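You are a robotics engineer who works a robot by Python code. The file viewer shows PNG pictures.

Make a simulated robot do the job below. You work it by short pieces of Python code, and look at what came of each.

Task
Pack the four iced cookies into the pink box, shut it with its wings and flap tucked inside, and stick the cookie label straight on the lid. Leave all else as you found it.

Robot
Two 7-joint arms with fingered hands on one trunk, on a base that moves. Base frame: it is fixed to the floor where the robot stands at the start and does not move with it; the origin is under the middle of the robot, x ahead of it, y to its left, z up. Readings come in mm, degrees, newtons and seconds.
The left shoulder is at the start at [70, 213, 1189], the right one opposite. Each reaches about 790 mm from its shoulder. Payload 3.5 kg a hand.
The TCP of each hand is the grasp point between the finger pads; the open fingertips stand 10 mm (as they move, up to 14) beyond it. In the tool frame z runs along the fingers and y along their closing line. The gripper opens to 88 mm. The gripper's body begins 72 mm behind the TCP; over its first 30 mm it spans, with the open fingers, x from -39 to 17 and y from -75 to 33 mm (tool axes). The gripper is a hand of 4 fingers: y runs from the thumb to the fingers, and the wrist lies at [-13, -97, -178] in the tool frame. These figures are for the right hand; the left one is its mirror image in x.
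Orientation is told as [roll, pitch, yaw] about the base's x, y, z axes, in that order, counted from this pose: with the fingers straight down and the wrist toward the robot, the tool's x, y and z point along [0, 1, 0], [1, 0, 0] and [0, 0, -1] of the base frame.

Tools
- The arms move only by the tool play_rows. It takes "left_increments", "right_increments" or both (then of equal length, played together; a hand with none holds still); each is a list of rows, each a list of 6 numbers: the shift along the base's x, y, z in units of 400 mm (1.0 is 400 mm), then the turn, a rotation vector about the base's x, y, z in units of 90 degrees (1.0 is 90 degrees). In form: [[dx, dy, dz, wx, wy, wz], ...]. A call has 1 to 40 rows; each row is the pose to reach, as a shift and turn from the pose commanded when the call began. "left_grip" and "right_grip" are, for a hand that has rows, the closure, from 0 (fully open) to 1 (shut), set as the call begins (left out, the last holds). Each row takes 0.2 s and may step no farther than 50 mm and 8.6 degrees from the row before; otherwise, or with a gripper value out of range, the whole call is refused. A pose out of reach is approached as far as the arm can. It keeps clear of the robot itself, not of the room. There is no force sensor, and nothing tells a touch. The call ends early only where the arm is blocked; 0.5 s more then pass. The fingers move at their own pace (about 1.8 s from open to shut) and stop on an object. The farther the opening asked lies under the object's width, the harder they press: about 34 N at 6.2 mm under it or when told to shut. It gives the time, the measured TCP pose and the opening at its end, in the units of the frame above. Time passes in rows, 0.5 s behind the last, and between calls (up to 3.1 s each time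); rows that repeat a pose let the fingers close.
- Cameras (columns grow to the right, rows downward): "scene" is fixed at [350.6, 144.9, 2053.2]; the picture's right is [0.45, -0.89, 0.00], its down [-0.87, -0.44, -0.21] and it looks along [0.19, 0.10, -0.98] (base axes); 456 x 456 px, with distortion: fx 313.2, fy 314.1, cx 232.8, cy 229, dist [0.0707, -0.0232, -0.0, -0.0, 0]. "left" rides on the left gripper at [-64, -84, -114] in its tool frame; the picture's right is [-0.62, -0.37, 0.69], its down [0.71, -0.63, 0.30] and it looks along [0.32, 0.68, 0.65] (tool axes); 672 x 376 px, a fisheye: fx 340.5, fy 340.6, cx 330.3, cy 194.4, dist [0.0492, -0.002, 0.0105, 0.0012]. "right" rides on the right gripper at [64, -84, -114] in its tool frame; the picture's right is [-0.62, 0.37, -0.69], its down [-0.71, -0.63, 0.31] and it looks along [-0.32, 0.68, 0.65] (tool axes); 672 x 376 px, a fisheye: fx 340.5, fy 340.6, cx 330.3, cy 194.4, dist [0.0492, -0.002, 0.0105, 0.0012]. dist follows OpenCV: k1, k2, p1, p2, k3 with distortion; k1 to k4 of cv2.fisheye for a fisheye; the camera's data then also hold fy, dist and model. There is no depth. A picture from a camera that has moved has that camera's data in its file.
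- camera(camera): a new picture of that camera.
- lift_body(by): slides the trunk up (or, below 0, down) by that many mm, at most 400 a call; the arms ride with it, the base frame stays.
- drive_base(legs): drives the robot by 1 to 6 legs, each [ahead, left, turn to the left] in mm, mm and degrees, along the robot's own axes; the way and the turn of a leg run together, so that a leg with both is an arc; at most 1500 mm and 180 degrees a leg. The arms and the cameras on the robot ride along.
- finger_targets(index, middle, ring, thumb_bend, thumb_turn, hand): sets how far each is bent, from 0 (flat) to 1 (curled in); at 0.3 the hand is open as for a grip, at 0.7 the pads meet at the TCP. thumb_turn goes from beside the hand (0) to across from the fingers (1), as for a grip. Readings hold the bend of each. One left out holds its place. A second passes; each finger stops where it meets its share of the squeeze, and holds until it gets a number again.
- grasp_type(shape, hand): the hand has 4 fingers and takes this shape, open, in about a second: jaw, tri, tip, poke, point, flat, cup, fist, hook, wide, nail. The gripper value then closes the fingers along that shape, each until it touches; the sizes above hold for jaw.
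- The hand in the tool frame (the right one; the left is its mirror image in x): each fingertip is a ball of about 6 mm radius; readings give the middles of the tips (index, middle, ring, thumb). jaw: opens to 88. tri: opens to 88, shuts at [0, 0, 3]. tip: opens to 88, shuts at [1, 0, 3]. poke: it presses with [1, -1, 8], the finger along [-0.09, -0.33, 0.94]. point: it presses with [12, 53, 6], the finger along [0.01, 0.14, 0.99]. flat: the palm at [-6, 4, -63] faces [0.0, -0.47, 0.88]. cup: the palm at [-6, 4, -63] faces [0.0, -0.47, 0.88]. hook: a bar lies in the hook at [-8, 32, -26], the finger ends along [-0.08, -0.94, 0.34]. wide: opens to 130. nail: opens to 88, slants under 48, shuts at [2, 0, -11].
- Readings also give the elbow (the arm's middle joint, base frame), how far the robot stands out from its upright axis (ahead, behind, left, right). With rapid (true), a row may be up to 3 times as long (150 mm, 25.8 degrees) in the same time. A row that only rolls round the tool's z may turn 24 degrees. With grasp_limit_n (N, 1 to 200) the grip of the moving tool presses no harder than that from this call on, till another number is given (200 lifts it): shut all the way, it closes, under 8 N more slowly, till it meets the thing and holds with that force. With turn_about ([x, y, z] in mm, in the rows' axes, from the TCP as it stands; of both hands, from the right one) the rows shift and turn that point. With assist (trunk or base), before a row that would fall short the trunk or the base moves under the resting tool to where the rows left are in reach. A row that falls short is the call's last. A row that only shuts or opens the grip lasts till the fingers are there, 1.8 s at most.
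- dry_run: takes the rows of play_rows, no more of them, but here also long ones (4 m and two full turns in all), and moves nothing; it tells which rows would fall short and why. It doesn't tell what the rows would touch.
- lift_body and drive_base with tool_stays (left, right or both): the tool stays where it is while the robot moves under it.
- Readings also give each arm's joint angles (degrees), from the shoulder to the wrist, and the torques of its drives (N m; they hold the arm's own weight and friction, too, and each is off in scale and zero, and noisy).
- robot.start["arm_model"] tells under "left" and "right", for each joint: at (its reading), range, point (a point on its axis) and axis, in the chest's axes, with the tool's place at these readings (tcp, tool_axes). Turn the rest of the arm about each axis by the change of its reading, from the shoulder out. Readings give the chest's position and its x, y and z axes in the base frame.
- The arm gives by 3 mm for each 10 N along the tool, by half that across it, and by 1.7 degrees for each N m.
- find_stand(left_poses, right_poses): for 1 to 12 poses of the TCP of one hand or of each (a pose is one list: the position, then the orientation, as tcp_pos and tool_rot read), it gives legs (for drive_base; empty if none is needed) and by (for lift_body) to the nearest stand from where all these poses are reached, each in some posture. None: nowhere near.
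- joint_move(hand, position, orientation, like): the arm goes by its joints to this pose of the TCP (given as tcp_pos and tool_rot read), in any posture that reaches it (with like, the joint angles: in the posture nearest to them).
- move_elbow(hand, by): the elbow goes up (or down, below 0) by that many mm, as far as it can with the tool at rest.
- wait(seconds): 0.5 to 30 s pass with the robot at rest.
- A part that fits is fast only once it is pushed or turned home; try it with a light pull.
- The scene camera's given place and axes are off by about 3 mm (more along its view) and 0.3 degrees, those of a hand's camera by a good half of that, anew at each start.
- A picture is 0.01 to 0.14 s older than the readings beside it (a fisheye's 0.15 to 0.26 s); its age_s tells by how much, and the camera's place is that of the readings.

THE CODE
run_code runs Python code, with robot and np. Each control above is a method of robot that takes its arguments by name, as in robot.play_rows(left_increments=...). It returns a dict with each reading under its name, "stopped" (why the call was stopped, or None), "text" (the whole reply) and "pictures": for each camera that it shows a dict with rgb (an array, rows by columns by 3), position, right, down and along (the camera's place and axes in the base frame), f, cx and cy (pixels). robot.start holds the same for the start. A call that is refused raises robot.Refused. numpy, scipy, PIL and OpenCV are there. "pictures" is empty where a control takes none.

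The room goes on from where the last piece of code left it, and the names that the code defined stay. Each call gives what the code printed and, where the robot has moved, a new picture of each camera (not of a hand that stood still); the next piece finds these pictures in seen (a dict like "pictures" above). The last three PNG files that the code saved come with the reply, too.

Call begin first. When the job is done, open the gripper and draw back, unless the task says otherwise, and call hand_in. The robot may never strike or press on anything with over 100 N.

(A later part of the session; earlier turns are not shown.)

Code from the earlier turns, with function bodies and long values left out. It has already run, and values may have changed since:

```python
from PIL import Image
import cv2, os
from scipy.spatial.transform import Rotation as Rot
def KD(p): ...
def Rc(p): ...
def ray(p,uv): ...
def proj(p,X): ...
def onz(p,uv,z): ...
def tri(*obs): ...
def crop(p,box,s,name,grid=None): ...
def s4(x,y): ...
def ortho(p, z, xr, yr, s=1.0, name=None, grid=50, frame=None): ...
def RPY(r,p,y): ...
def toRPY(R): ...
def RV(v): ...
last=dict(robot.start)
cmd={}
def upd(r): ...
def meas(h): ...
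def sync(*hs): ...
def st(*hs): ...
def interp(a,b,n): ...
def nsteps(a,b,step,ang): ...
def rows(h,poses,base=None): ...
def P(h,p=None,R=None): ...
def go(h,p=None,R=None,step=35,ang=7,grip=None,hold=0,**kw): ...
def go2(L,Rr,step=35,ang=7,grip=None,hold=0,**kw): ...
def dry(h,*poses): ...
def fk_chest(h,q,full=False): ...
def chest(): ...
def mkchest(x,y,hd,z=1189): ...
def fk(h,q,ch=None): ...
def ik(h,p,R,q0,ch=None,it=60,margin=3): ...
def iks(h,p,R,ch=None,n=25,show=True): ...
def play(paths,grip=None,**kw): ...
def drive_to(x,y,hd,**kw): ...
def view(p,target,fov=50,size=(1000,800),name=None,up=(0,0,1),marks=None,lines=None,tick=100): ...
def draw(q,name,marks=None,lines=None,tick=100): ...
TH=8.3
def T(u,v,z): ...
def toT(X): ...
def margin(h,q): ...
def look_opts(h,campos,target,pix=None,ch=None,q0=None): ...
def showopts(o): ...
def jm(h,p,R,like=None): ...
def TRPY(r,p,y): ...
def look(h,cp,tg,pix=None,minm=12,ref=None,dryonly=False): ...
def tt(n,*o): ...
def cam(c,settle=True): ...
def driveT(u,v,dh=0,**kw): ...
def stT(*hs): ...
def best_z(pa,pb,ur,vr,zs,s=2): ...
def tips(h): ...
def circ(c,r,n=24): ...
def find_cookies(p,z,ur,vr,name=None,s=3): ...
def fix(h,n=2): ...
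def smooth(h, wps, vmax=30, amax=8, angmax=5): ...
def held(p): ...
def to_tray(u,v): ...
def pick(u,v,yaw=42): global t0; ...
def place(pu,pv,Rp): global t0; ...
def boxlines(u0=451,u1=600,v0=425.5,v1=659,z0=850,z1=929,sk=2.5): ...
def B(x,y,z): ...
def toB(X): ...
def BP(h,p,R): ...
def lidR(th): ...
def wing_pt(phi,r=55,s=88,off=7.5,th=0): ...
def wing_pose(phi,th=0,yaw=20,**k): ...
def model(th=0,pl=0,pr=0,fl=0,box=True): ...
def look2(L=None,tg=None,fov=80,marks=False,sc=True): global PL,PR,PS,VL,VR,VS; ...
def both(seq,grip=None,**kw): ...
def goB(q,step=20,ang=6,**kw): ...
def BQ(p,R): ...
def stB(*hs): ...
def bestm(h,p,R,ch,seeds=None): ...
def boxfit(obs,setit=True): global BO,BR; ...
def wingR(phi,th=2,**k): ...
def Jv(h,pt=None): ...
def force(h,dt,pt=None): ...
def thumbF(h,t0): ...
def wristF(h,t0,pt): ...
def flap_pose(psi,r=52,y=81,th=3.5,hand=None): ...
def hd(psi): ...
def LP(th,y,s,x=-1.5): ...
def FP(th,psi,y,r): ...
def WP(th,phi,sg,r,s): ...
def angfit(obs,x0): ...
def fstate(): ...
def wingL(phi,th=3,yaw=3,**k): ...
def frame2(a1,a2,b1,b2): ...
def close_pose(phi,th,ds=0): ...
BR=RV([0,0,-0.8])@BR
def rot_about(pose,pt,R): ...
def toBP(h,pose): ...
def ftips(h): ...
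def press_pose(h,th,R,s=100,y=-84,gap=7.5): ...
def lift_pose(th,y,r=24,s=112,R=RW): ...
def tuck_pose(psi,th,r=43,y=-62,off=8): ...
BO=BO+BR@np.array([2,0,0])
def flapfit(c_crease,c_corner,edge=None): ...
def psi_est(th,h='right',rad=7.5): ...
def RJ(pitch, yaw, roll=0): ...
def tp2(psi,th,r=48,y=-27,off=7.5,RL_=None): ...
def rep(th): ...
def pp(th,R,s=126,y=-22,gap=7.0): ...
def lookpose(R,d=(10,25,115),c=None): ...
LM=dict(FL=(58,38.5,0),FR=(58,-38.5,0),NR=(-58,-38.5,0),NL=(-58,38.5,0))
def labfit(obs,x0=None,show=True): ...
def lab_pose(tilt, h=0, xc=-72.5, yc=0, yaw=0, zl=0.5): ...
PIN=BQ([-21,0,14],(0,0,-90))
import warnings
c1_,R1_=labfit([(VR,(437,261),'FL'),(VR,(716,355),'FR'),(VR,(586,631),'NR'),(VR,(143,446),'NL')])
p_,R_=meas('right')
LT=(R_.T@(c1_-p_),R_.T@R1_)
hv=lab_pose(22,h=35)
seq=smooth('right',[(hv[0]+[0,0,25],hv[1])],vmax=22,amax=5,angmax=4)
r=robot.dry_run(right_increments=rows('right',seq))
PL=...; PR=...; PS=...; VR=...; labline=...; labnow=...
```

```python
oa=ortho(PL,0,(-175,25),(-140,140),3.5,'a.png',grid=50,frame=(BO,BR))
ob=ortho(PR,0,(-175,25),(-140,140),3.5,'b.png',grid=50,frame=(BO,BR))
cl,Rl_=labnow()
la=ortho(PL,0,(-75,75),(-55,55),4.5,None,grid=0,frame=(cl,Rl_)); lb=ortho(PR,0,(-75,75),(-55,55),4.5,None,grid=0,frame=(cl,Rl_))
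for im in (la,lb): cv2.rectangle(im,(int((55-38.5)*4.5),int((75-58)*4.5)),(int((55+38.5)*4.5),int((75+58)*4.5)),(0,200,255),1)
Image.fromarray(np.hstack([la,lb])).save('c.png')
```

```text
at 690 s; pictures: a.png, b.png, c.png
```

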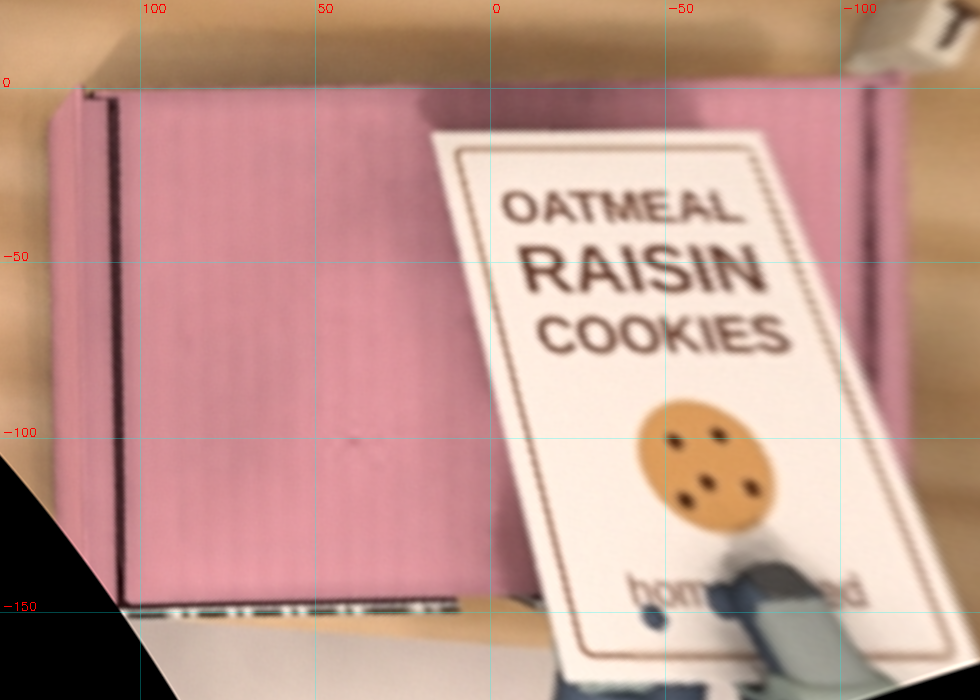

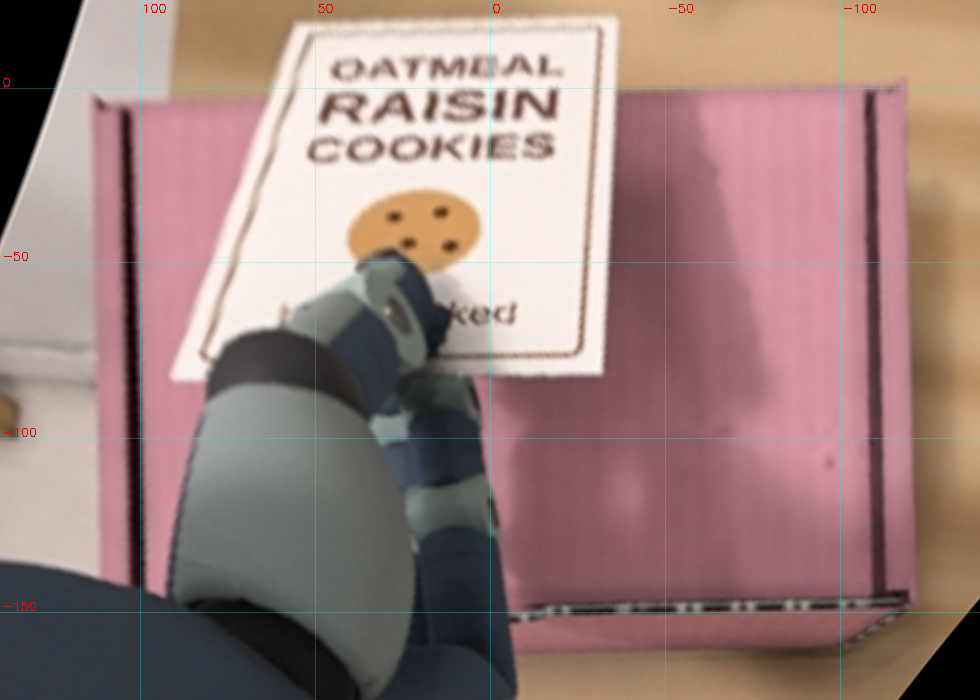

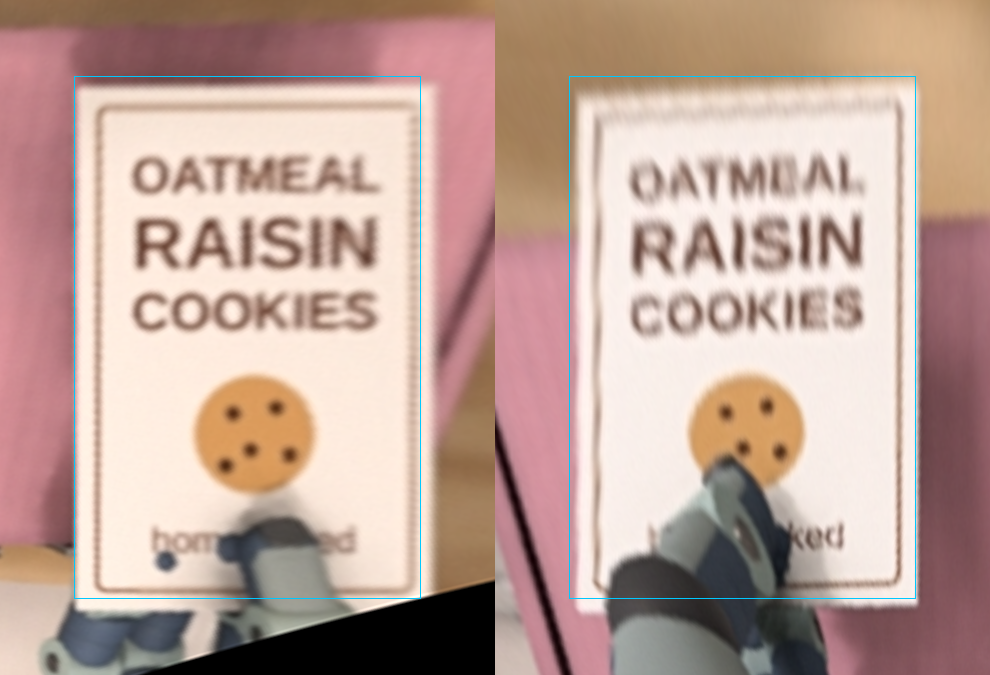

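```python
def o2pix(c,px,fr,x1,y1,s): return proj(c,fr[0]+fr[1]@np.array([x1-px[1]/s,y1-px[0]/s,0]))
fr=(cl,Rl_)
ob_=[(PL,o2pix(PL,px,fr,75,55,4.5),k) for k,px in dict(FL=(77,86),FR=(436,85),NL=(75,611)).items()]
oc_=[(PR,o2pix(PR,px,fr,75,55,4.5),k) for k,px in dict(FL=(82,94),FR=(425,83),NR=(423,605),NL=(81,609)).items()]
BO=B(-0.7,-1.3,0); BR=RV([0,0,1.15])@BR
for o in (oc_,ob_+oc_):
    c1_,R1_=labfit(o); print('  in box',toB(c1_).round(1),Rot.from_matrix(BR.T@R1_).as_euler('xyz',degrees=True).round(1),'corners',[toB(x).round(1) for x in labline(c1_,R1_)[:4]])
p_,R_=meas('right'); LT=(R_.T@(c1_-p_),R_.T@R1_)
go('right',*lab_pose(22,h=12),step=6); fix('right')
PR=cam('right'); PL=cam('left',False)
print([toB(x).round(1) for x in labline(*labnow())[:4]])
Ls=model(90,88,88,88)[:6]+[labline(*labnow())]
VR=view(PR,B(-75,0,15),80,(1000,800),'b.png',lines=Ls); VL=view(PL,B(-85,0,15),70,(1000,800),'a.png',lines=Ls); stB()
```

```text
label centre [442.3 617.8 985.2] rpy [-0.7 21.7 12.4] res [0.1 0.1 0.1 0.1] in tool [-4.4 -0.7 50. ]
  in box [-70.    2.3  56.2] [-0.7 21.7 -1.4] corners [array([-15.4,  39.5,  34.3]), array([-16.8, -37.5,  35.2]), array([-124.6,  -35. ,   78.1]), array([-123.1,   42. ,   77.2])]
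label centre [441.6 617.4 986.3] rpy [-1.2 21.7 12.3] res [0.6 0.7 0.6 0.2 0.5 0.1 0.6] in tool [-3.9 -1.4 48.9]
  in box [-70.7   2.   57.3] [-1.2 21.7 -1.5] corners [array([-16.1,  39.1,  35.1]), array([-17.6, -37.9,  36.6]), array([-125.3,  -35.1,   79.5]), array([-123.9,   41.9,   78. ])]
[array([-15.6,  38. ,  12. ]), array([-15.8, -39. ,  12.2]), array([-123.4,  -38.6,   55.4]), array([-123.2,   38.4,   55.2])]
left B [ 22.3  67.1 109.2] [ -0.2   0.1 -91.4] w 57.4 err [ 0.2 -3.8 -0.8] q [113.  23.  44.  54.  22. -47. -85.] tq [11.32, -1.21, 3.44, -2.95, -0.74, 0.0, 0.03]
right B [-115.6   -3.5   50.3] [  26.8   66.8 -152.4] w 0.0 err [-1.2 -0.1 -0.6] q [ 94.  10.  84.  88.  66.  25. 126.] tq [15.72, 0.41, 6.89, -0.1, -0.4, 0.34, -0.06]
at 694 s; pictures: scene, right, b.png, a.png
```

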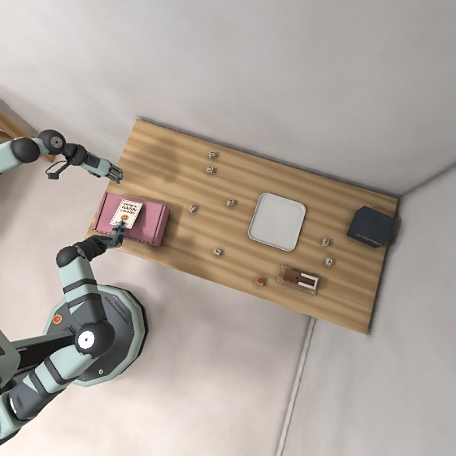

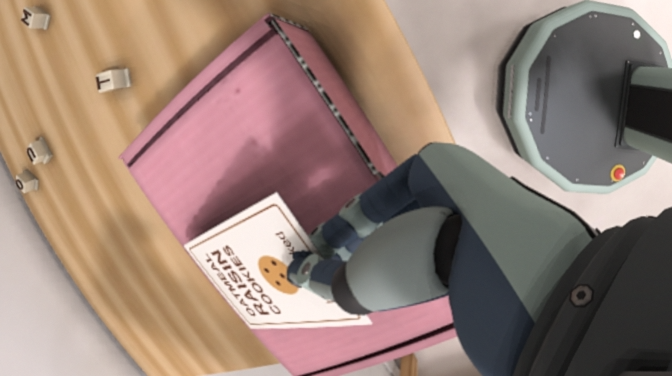

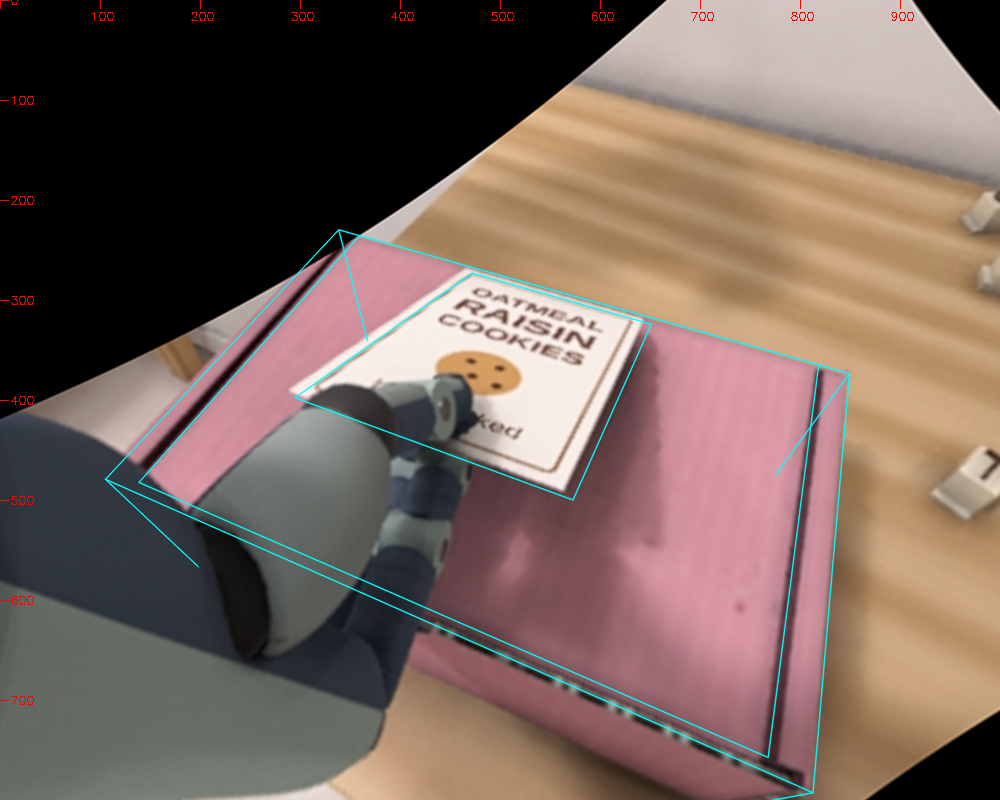

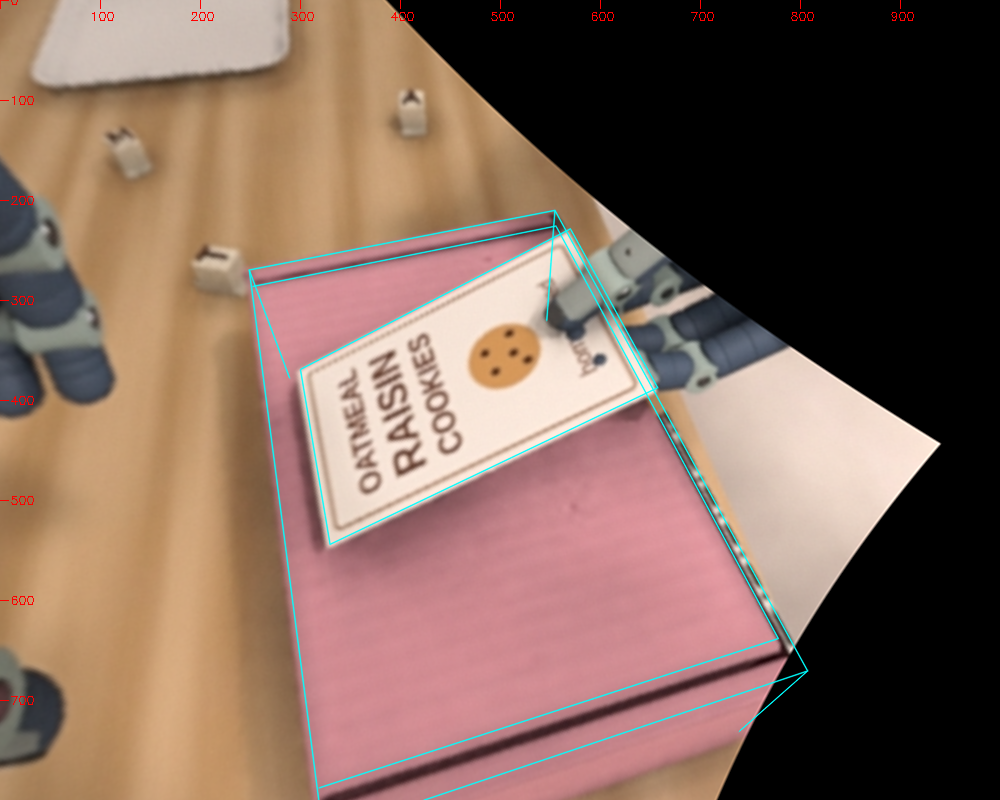

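```python
go('right',*lab_pose(22,h=4,xc=-73,yc=-1),step=4); go('right',*lab_pose(22,h=0,xc=-73,yc=-1),step=2); fix('right')
print([toB(x).round(1) for x in labline(*labnow())[:4]]); stB('right')
RPIN=(0,0,-85)
go('left',*BQ([-12,0,70],RPIN),step=25,grip=0.52,grasp_limit_n=3)
go('left',*BQ([-18,0,24],RPIN),step=12); fix('left')
print('left tips',[toB(t).round(1) for t in tips('left')]); stB()
PR=cam('right'); PL=cam('left',False)
Ls=model(90,88,88,88)[:1]+[labline(*labnow())]
VR=view(PR,B(-60,0,15),70,(1000,800),'b.png',marks=tips('left')); VL=view(PL,B(-75,0,15),90,(1000,800),'a.png')
```

```text
[array([-15. ,  38. ,   0.7]), array([-15.3, -39. ,   0.9]), array([-122.9,  -38.6,   44.1]), array([-122.7,   38.4,   43.9])]
right B [-115.    -3.5   39. ] [  26.8   66.8 -152.4] w 0.0 err [-0.2  0.8  0.1] q [ 92.  10.  83.  88.  65.  26. 125.] tq [15.74, 0.82, 6.78, -0.01, -0.42, 0.33, -0.07]
left tips [array([-20.4, -26.8,  20.3]), array([ -5.6, -25.4,  21.8]), array([  8.7, -25.4,  25.2]), array([-19.7,  29. ,  21. ])]
left B [-16.8   0.7  24.5] [  0.    0.2 -85.3] w 42.2 err [1.2 0.7 0.5] q [104.  16.  46.  56.  19. -31. -76.] tq [11.37, -0.79, 3.2, -3.12, -0.84, -0.05, -0.03]
right B [-114.    -4.9   39.2] [  26.7   66.9 -152.3] w 0.0 err [ 0.8 -0.5  0.3] q [ 92.  10.  83.  88.  65.  26. 125.] tq [15.72, 0.47, 6.8, 0.0, -0.43, 0.33, -0.06]
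at 703 s; pictures: scene, right, left, b.png, a.png
```

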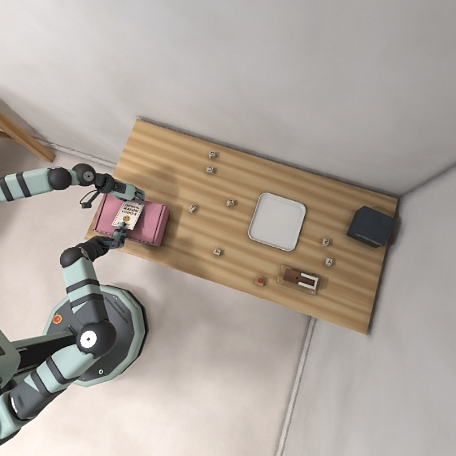

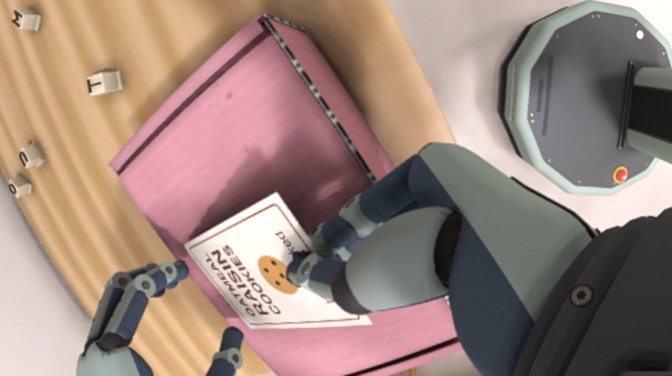

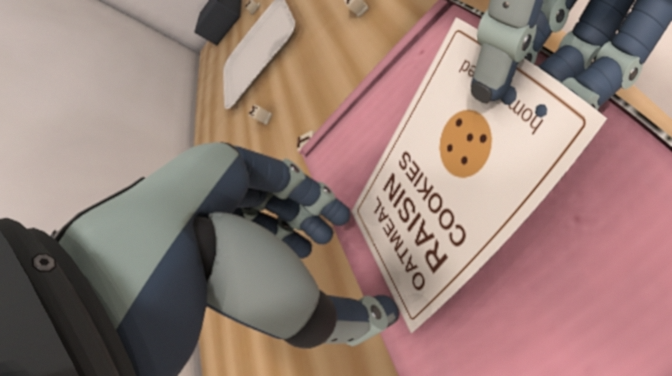

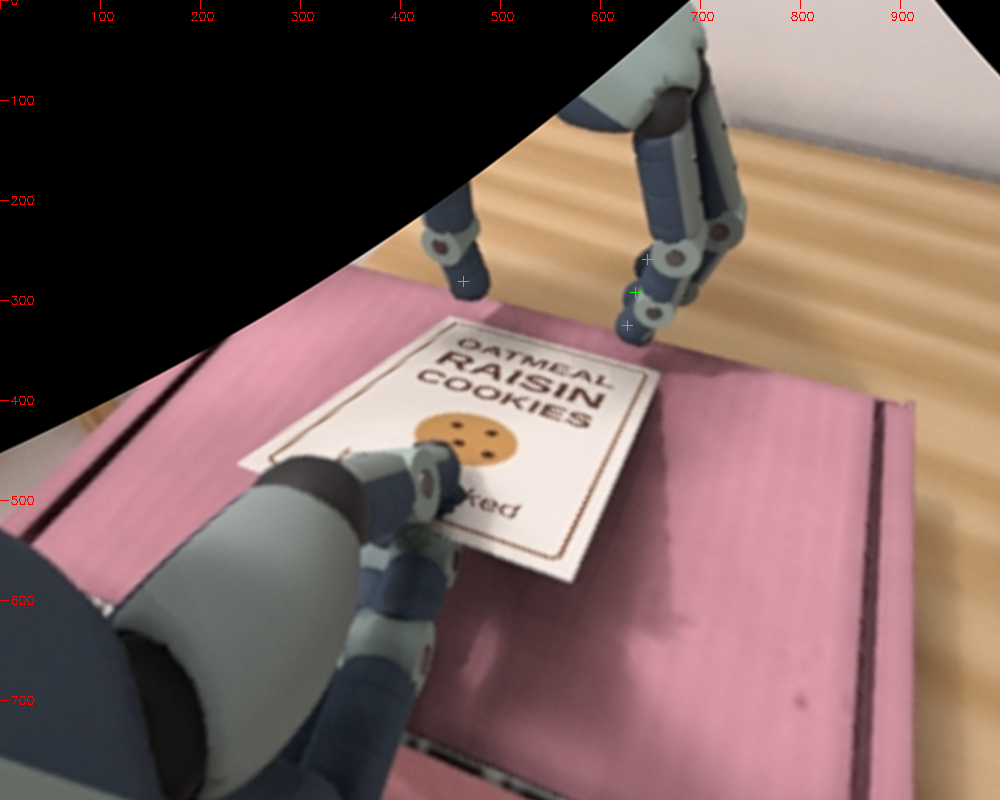

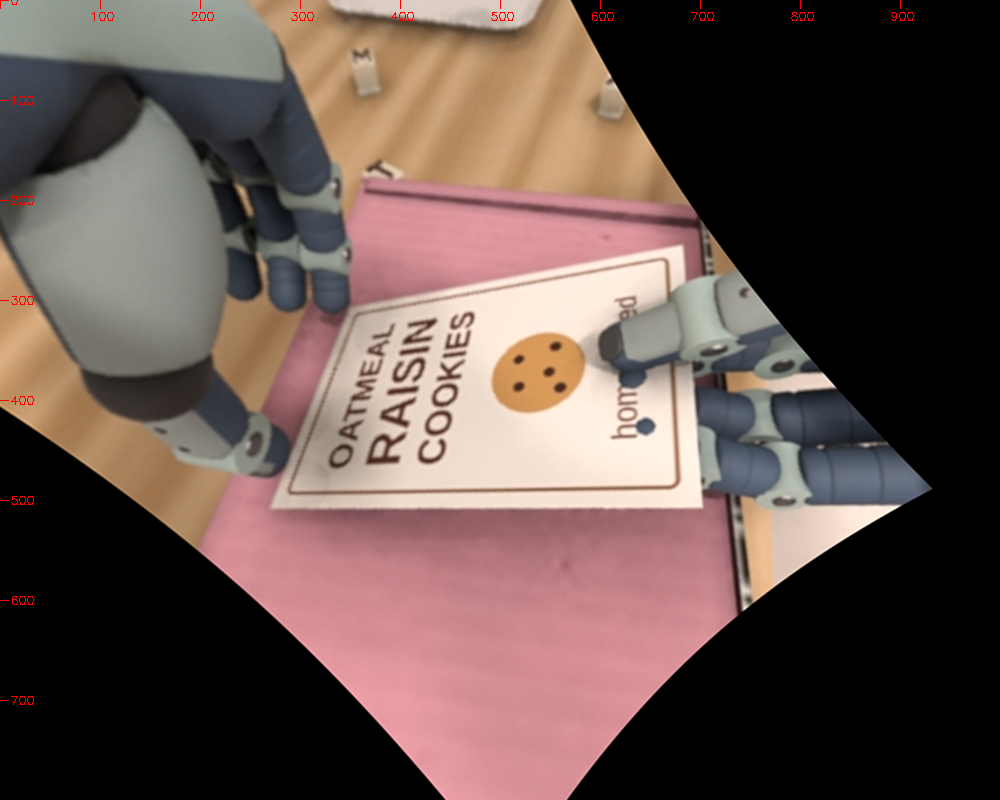

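```python
go('left',*BQ([-20,-1,17.5],RPIN),step=3); fix('left')
print('left tips',[toB(t).round(1) for t in tips('left')])
PR=cam('right'); PL=cam('left',False)
oa=ortho(PL,0,(-70,15),(-125,125),4,None,grid=25,frame=(BO,BR))
ob=ortho(PR,0,(-70,15),(-125,125),4,None,grid=25,frame=(BO,BR))
Image.fromarray(np.vstack([oa,ob])).save('a.png'); stB()
```

```text
left tips [array([-23.5, -29.2,  13.7]), array([ -8.8, -27.8,  15.2]), array([  5.6, -27.8,  18.6]), array([-22.8,  26.6,  14.4])]
left B [-19.9  -1.7  17.9] [ -0.    0.3 -85.3] w 42.2 err [ 0.1 -0.7  0.4] q [103.  15.  46.  56.  19. -30. -75.] tq [11.91, -0.17, 3.32, -2.97, -0.74, 0.05, 0.01]
right B [-114.    -4.9   39.1] [  26.9   66.9 -152.3] w 0.0 err [ 0.9 -0.6  0.2] q [ 92.  10.  83.  88.  65.  26. 125.] tq [15.77, 0.49, 6.71, -0.01, -0.44, 0.32, -0.06]
at 705 s; pictures: scene, left, a.png
```

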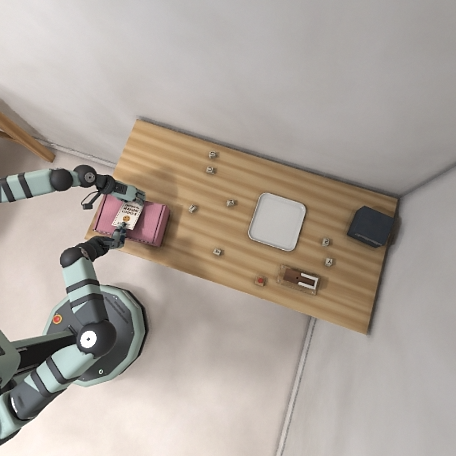

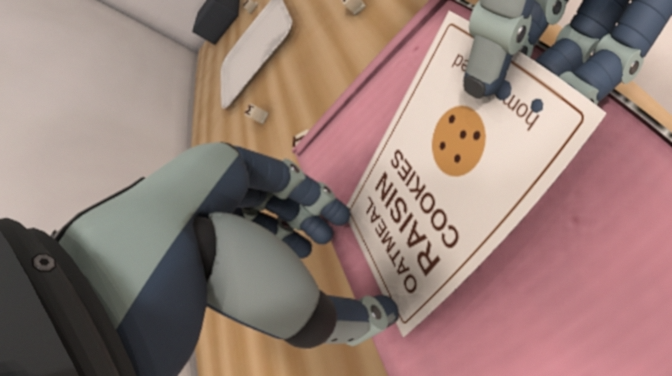

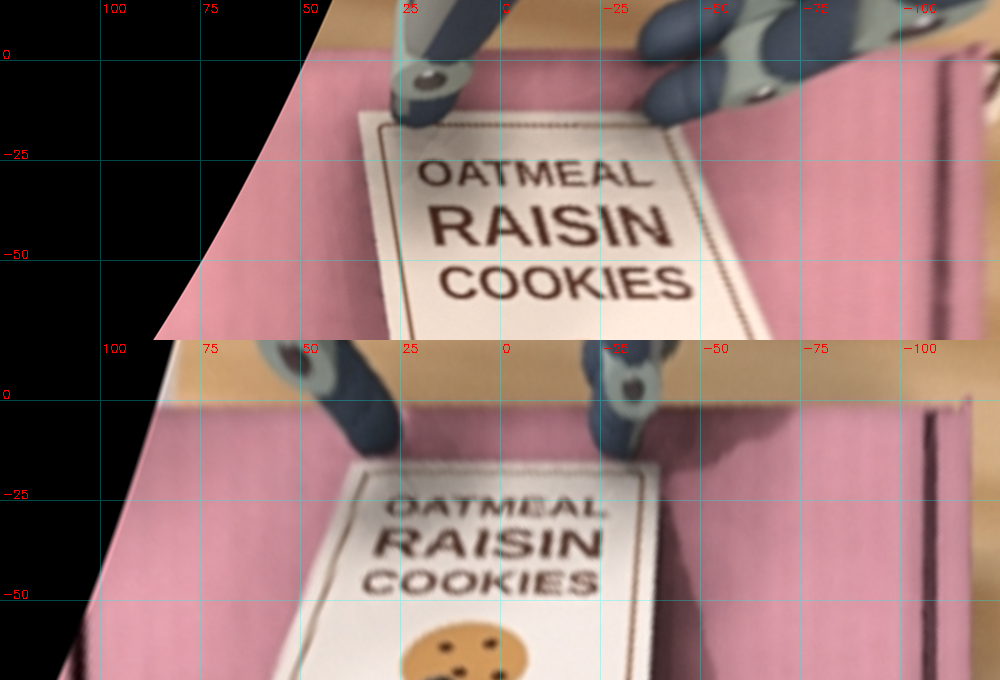

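```python
for z in (15.5,14,12.8):
    go('left',*BQ([-20,-1,z],RPIN),step=2,hold=1)
    print(z,'tips',[toB(t).round(1) for t in tips('left')[[0,1,3]]],'err',((meas('left')[0]-cmd['left'][0])@BR).round(1),last['left_joint torques'],last['left_bend'],last['right_fingertips'][3])
PR=cam('right'); PL=cam('left',False)
VR=view(PR,B(-30,0,8),45,(1000,700),'b.png'); VL=view(PL,B(-35,0,8),60,(1000,700),'a.png'); stB()
```

```text
15.5 tips [array([-23.1, -29.8,  10.9]), array([ -8.3, -28.4,  12.4]), array([-22.4,  25.9,  11.6])] err [ 0.5 -1.3 -0.4] [12.07, -0.59, 3.12, -2.69, -0.83, 0.13, 0.0] [0.5, 0.51, 0.5, 0.51, 1.0] [-1.1, -6.8, 2.3]
14 tips [array([-21.7, -28.6,  12.2]), array([ -7. , -27.2,  13.7]), array([-21. ,  27.2,  12.9])] err [ 1.8 -0.1  2.4] [12.04, -0.53, 3.28, -2.6, -0.76, 0.08, 0.04] [0.5, 0.51, 0.5, 0.51, 1.0] [-1.1, -6.8, 2.3]
12.8 tips [array([-22.3, -28.9,  11.7]), array([ -7.6, -27.4,  13.2]), array([-21.6,  26.9,  12.4])] err [ 1.2 -0.4  3.1] [11.45, -0.3, 3.47, -2.4, -0.73, -0.09, 0.02] [0.5, 0.51, 0.5, 0.51, 1.0] [-1.1, -6.8, 2.3]
left B [-19.3  -2.2  14.8] [ -0.    0.3 -85.3] w 42.2 err [ 0.7 -1.2  2. ] q [103.  15.  46.  56.  18. -30. -76.] tq [11.23, -0.31, 3.31, -2.47, -0.64, -0.1, 0.03]
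right B [-114.1   -4.9   39.1] [  26.8   66.8 -152.3] w 0.0 err [ 0.7 -0.5  0.2] q [ 92.  10.  83.  88.  65.  26. 125.] tq [15.89, 0.46, 6.83, -0.03, -0.46, 0.35, -0.07]
at 707 s; pictures: scene, left, b.png, a.png
```

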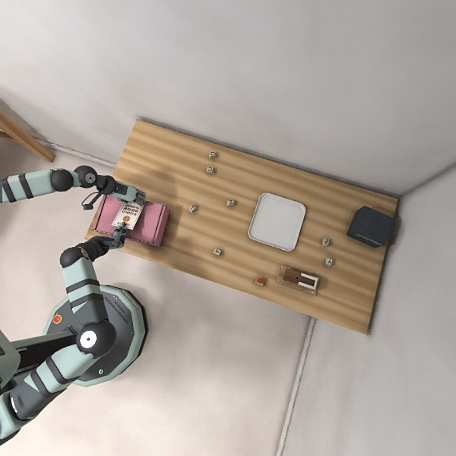

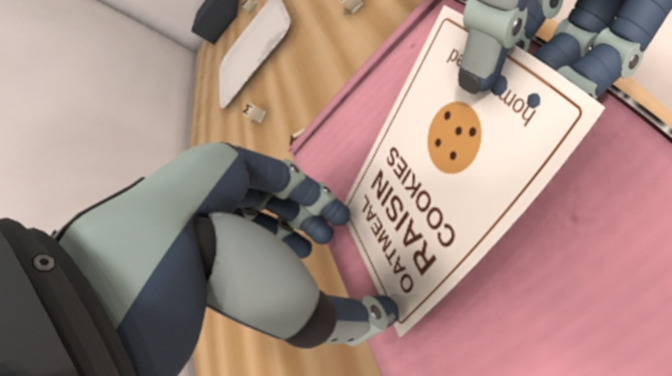

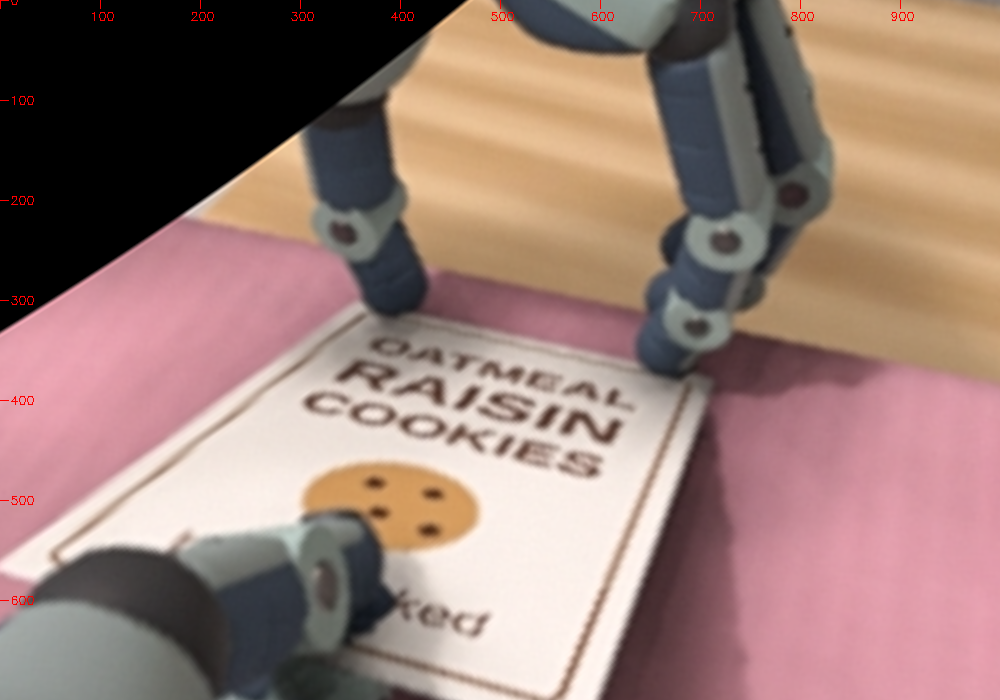

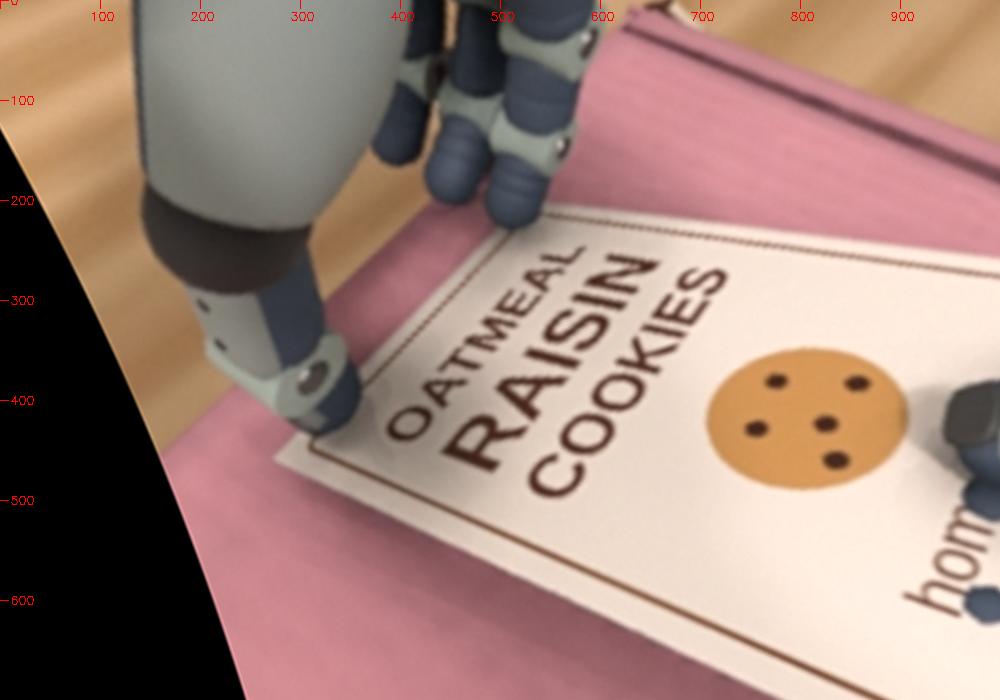

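```python
prev=VR['rgb'].copy()
go('left',*BQ([-20,-1,10.8],RPIN),step=2,hold=2)
print('tips',[toB(t).round(1) for t in tips('left')[[0,1,3]]],'err',((meas('left')[0]-cmd['left'][0])@BR).round(1),last['left_joint torques'],last['left_bend'],last['right_fingertips'])
PR=cam('right'); PL=cam('left',False)
VR=view(PR,B(-30,0,8),45,(1000,700),'b.png'); VL=view(PL,B(-35,0,8),60,(1000,700),'a.png'); stB()
d=np.stack([prev.mean(2),VR['rgb'].mean(2),VR['rgb'].mean(2)],2).astype(np.uint8); Image.fromarray(d).save('c.png')
```

```text
tips [array([-21.5, -28.4,   9.7]), array([ -6.8, -27.1,  10.3]), array([-20.8,  27.2,   9.5])] err [ 2.  -0.1  2.2] [10.1, -0.4, 2.79, -1.49, -0.42, -0.04, -0.01] [0.51, 0.51, 0.5, 0.51, 1.0] [[1.9, 1.2, 2.5], [-9.6, 0.8, 2.5], [-23.5, -2.5, -1.2], [-1.1, -6.8, 2.3]]
left B [-18.   -1.2  13. ] [  0.    0.1 -85.3] w 41.4 err [ 2.  -0.2  2.2] q [102.  15.  46.  55.  18. -30. -76.] tq [10.23, -0.47, 2.51, -1.63, -0.37, -0.17, 0.04]
right B [-114.2   -4.8   39.2] [  26.8   66.8 -152.3] w 0.0 err [ 0.6 -0.4  0.3] q [ 92.  10.  83.  88.  65.  26. 125.] tq [15.87, 0.51, 6.93, 0.13, -0.5, 0.35, -0.06]
at 708 s; pictures: scene, b.png, a.png, c.png
```

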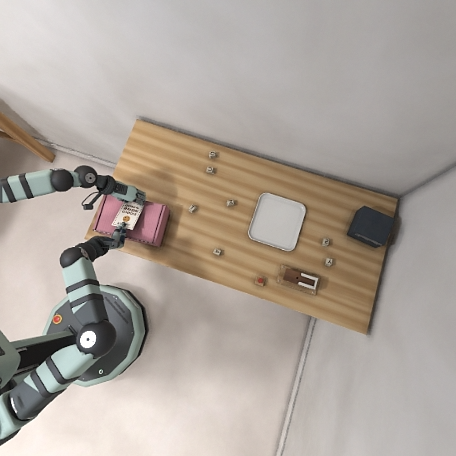

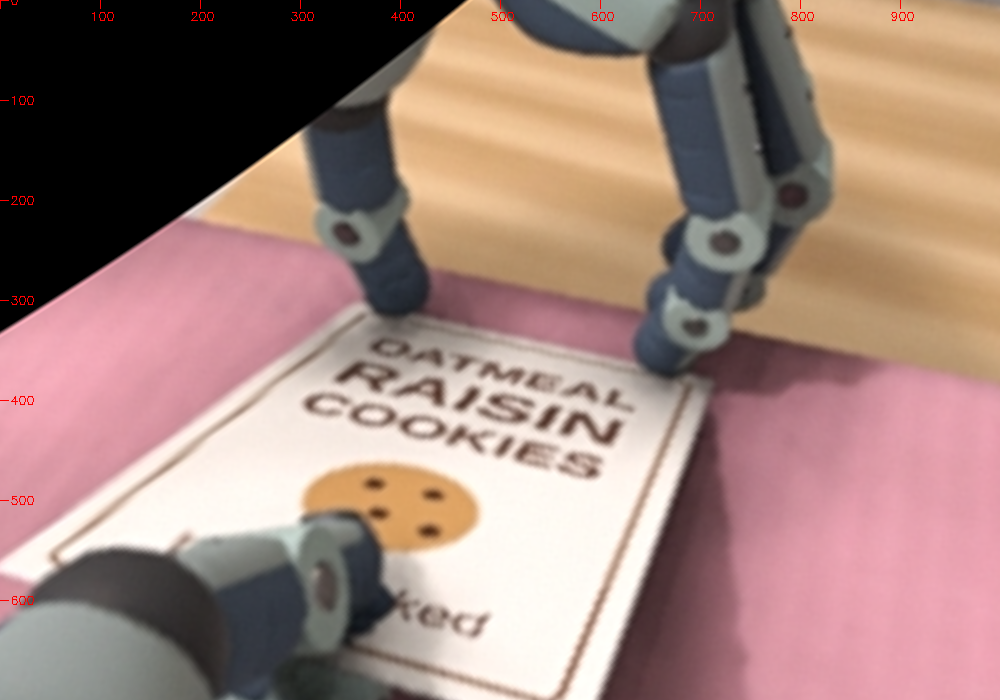

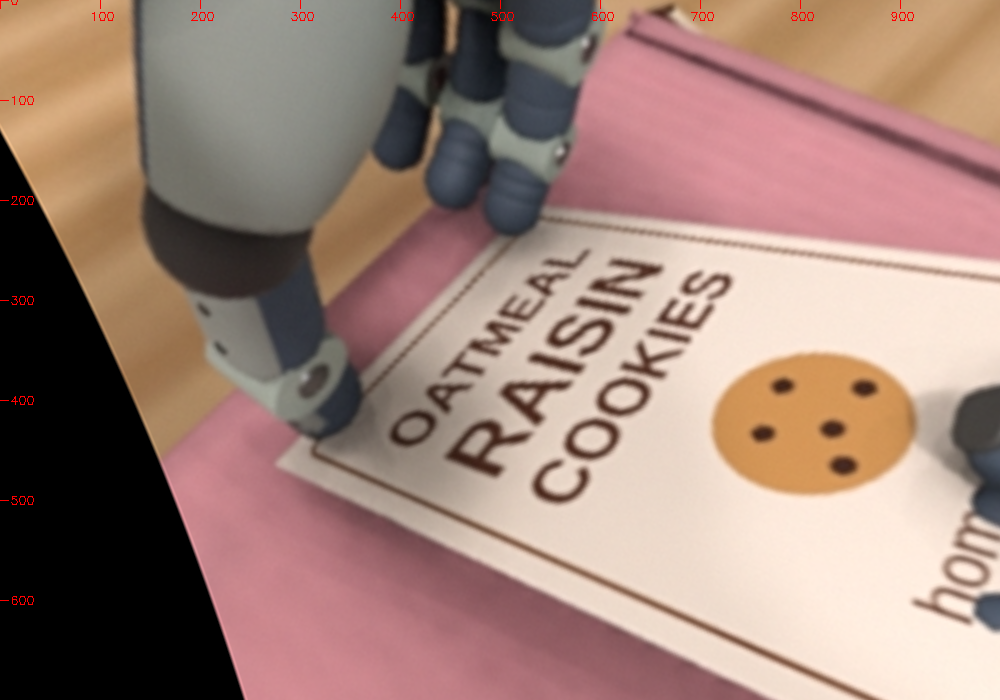

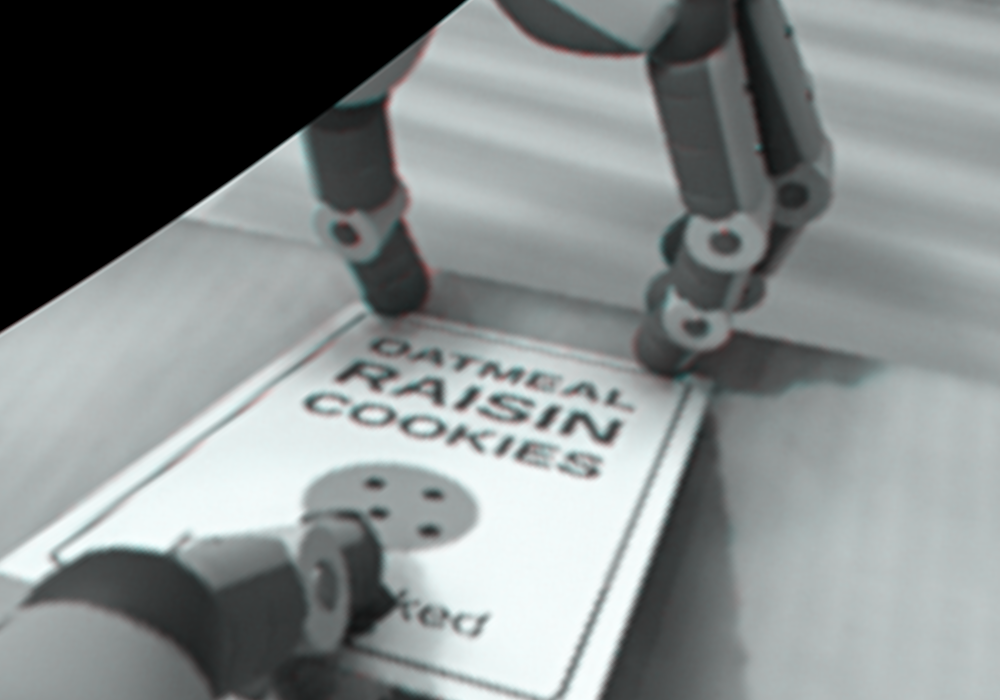

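```python
def rel_pose(pitch,tx,tz,ty=4):
    Rr=RJ(pitch,0,180); return BQ(np.array([tx,ty,tz])-Rr@np.array([-9,12,3.]),Rr)
def clear(pose):
    out=[]
    for x in (5,-9,-23):
        J=[((x,12,3),6),((x,24,-8),7.5),((x,38,-30),8.5),((x,41,-75),11)]
        for (a,ra),(b,rb) in zip(J[:-1],J[1:]):
            for k in np.linspace(0,1,6):
                q=toB(pose[0]+pose[1]@(np.array(a)*(1-k)+np.array(b)*k)); r_=ra*(1-k)+rb*k
                out.append((q[2] if q[0]>-150.5 else np.hypot(q[0]+150.5,max(q[2],0)))-r_)
    return round(min(out),1)
print('now (if opened)',clear(cmd['right']),[toB(t).round(1) for t in tips('right')])
W=[rel_pose(27,-116,33),rel_pose(38,-122,17),rel_pose(40,-128,14),rel_pose(40,-150,14),rel_pose(36,-175,35)]
print([clear(w) for w in W],[toB(w[0]+w[1]@np.array([0,-13,3.])).round(0) for w in W])
seqR=[];a_=cmd['right']
for w,n in zip(W,(5,8,4,6,4)): seqR+=interp(a_,w,n); a_=w
print([clear(s) for s in seqR])
r=robot.dry_run(right_increments=rows('right',seqR)); print(r['text'][:400])
```

```text
now (if opened) 3.4 [array([-112.2,   -6.9,   37.6]), array([-112.6,    4.5,   35.9]), array([-115.6,   18.8,   37.7]), array([-109.7,   -2.5,   44.4])]
[np.float64(17.1), np.float64(6.8), np.float64(4.4), np.float64(7.5), np.float64(36.7)] [array([-105.,   -5.,   55.]), array([-107.,   -5.,   37.]), array([-112.,   -5.,   33.]), array([-134.,   -5.,   33.]), array([-160.,   -5.,   55.])]
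[np.float64(6.0), np.float64(8.7), np.float64(11.4), np.float64(14.2), np.float64(17.1), np.float64(16.0), np.float64(15.0), np.float64(13.9), np.float64(12.6), np.float64(11.4), np.float64(10.0), np.float64(8.4), np.float64(6.8), np.float64(6.2), np.float64(5.6), np.float64(5.0), np.float64(4.4), np.float64(4.4), np.float64(4.4), np.float64(5.2), np.float64(6.0), np.float64(6.7), np.float64(7.5), np.float64(14.1), np.float64(21.3), np.float64(28.9), np.float64(36.7)]
every row is in reach
right fingertips at the last pose, as now bent (base frame): [[349.0, 586.0, 973.0], [346.0, 597.0, 974.0], [342.0, 610.0, 978.0], [352.0, 590.0, 980.0]]
at 708 s; pictures: scene
```

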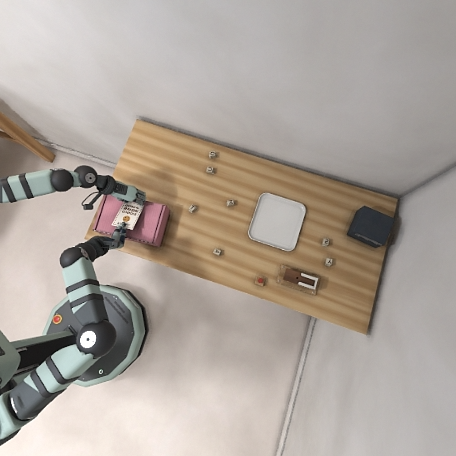

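```python
play({'right':[cmd['right']]+seqR[:5]},{'right':0.86})
print([toB(t).round(1) for t in tips('right')],last['right_fingertips'])
PR=cam('right'); PL=cam('left',False)
VR=view(PR,B(-70,0,15),70,(1000,800),'b.png'); VL=view(PL,B(-85,0,15),85,(1000,800),'a.png'); stB()
```

```text
[array([-116.8,  -10.6,   34.4]), array([-115.9,    3.3,   34. ]), array([-118.9,   17.4,   35.1]), array([-105.4,   -5.1,   56.8])] [[4.7, 12.1, 2.3], [-9.2, 12.0, 3.3], [-23.3, 12.4, 0.2], [-0.8, -13.0, 2.3]]
left B [-18.7  -2.6  15. ] [  0.    0.1 -85.3] w 41.6 err [ 1.3 -1.6  4.2] q [102.  15.  46.  55.  18. -30. -76.] tq [10.57, -0.43, 2.59, -1.83, -0.24, -0.25, -0.03]
right B [-113.3   -5.9   46. ] [ -0.2  63.2 179.9] w 14.0 err [-0.  -0.9  0.9] q [ 93.  10.  88.  81.  68.  13. 126.] tq [16.44, 0.53, 6.81, 0.17, -0.51, 0.24, -0.06]
at 711 s; pictures: scene, right, b.png, a.png
```

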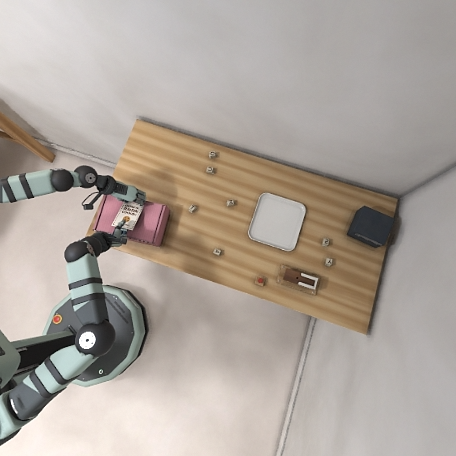

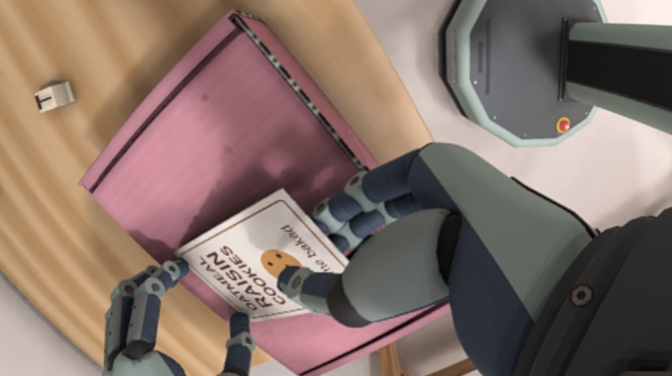

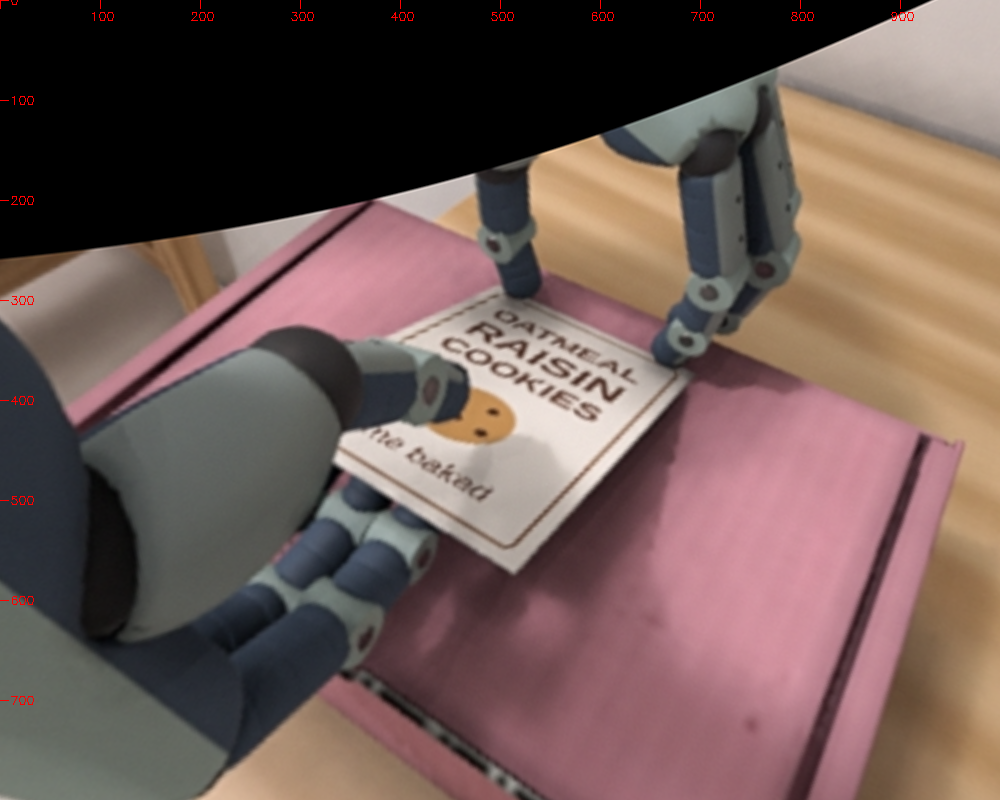

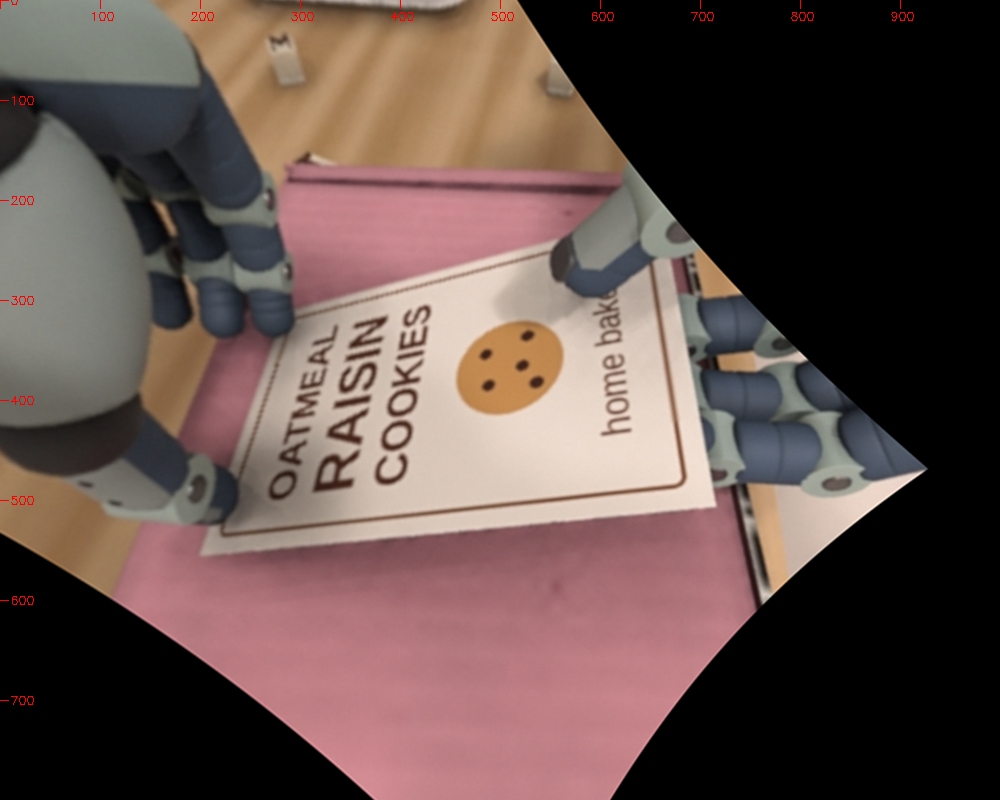

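```python
Lq=interp(cmd['left'],BQ([-20,-1,9.8],RPIN),8)
play({'right':seqR[5:13],'left':Lq})
print([toB(t).round(1) for t in tips('right')])
PR=cam('right'); PL=cam('left',False)
VR=view(PR,B(-70,0,10),70,(1000,800),'b.png'); VL=view(PL,B(-85,0,10),85,(1000,800),'a.png'); stB()
```

```text
[array([-122.5,   -9.7,   18.2]), array([-121.7,    4.3,   17.7]), array([-125.1,   18.2,   19.8]), array([-107.2,   -4.1,   38.1])]
left B [-19.8  -2.5  13.6] [  0.    0.4 -85.3] w 42.5 err [ 0.2 -1.5  3.8] q [102.  15.  46.  55.  18. -30. -76.] tq [10.74, -0.93, 2.63, -2.11, -0.34, -0.14, 0.03]
right B [-117.1   -5.    29. ] [   0.    52.4 -179.9] w 14.0 err [-0.1 -0.   0.7] q [ 96.   2.  83.  67.  73.   0. 122.] tq [16.5, 1.19, 5.93, -0.3, -0.33, 0.16, -0.05]
at 714 s; pictures: scene, right, b.png, a.png
```

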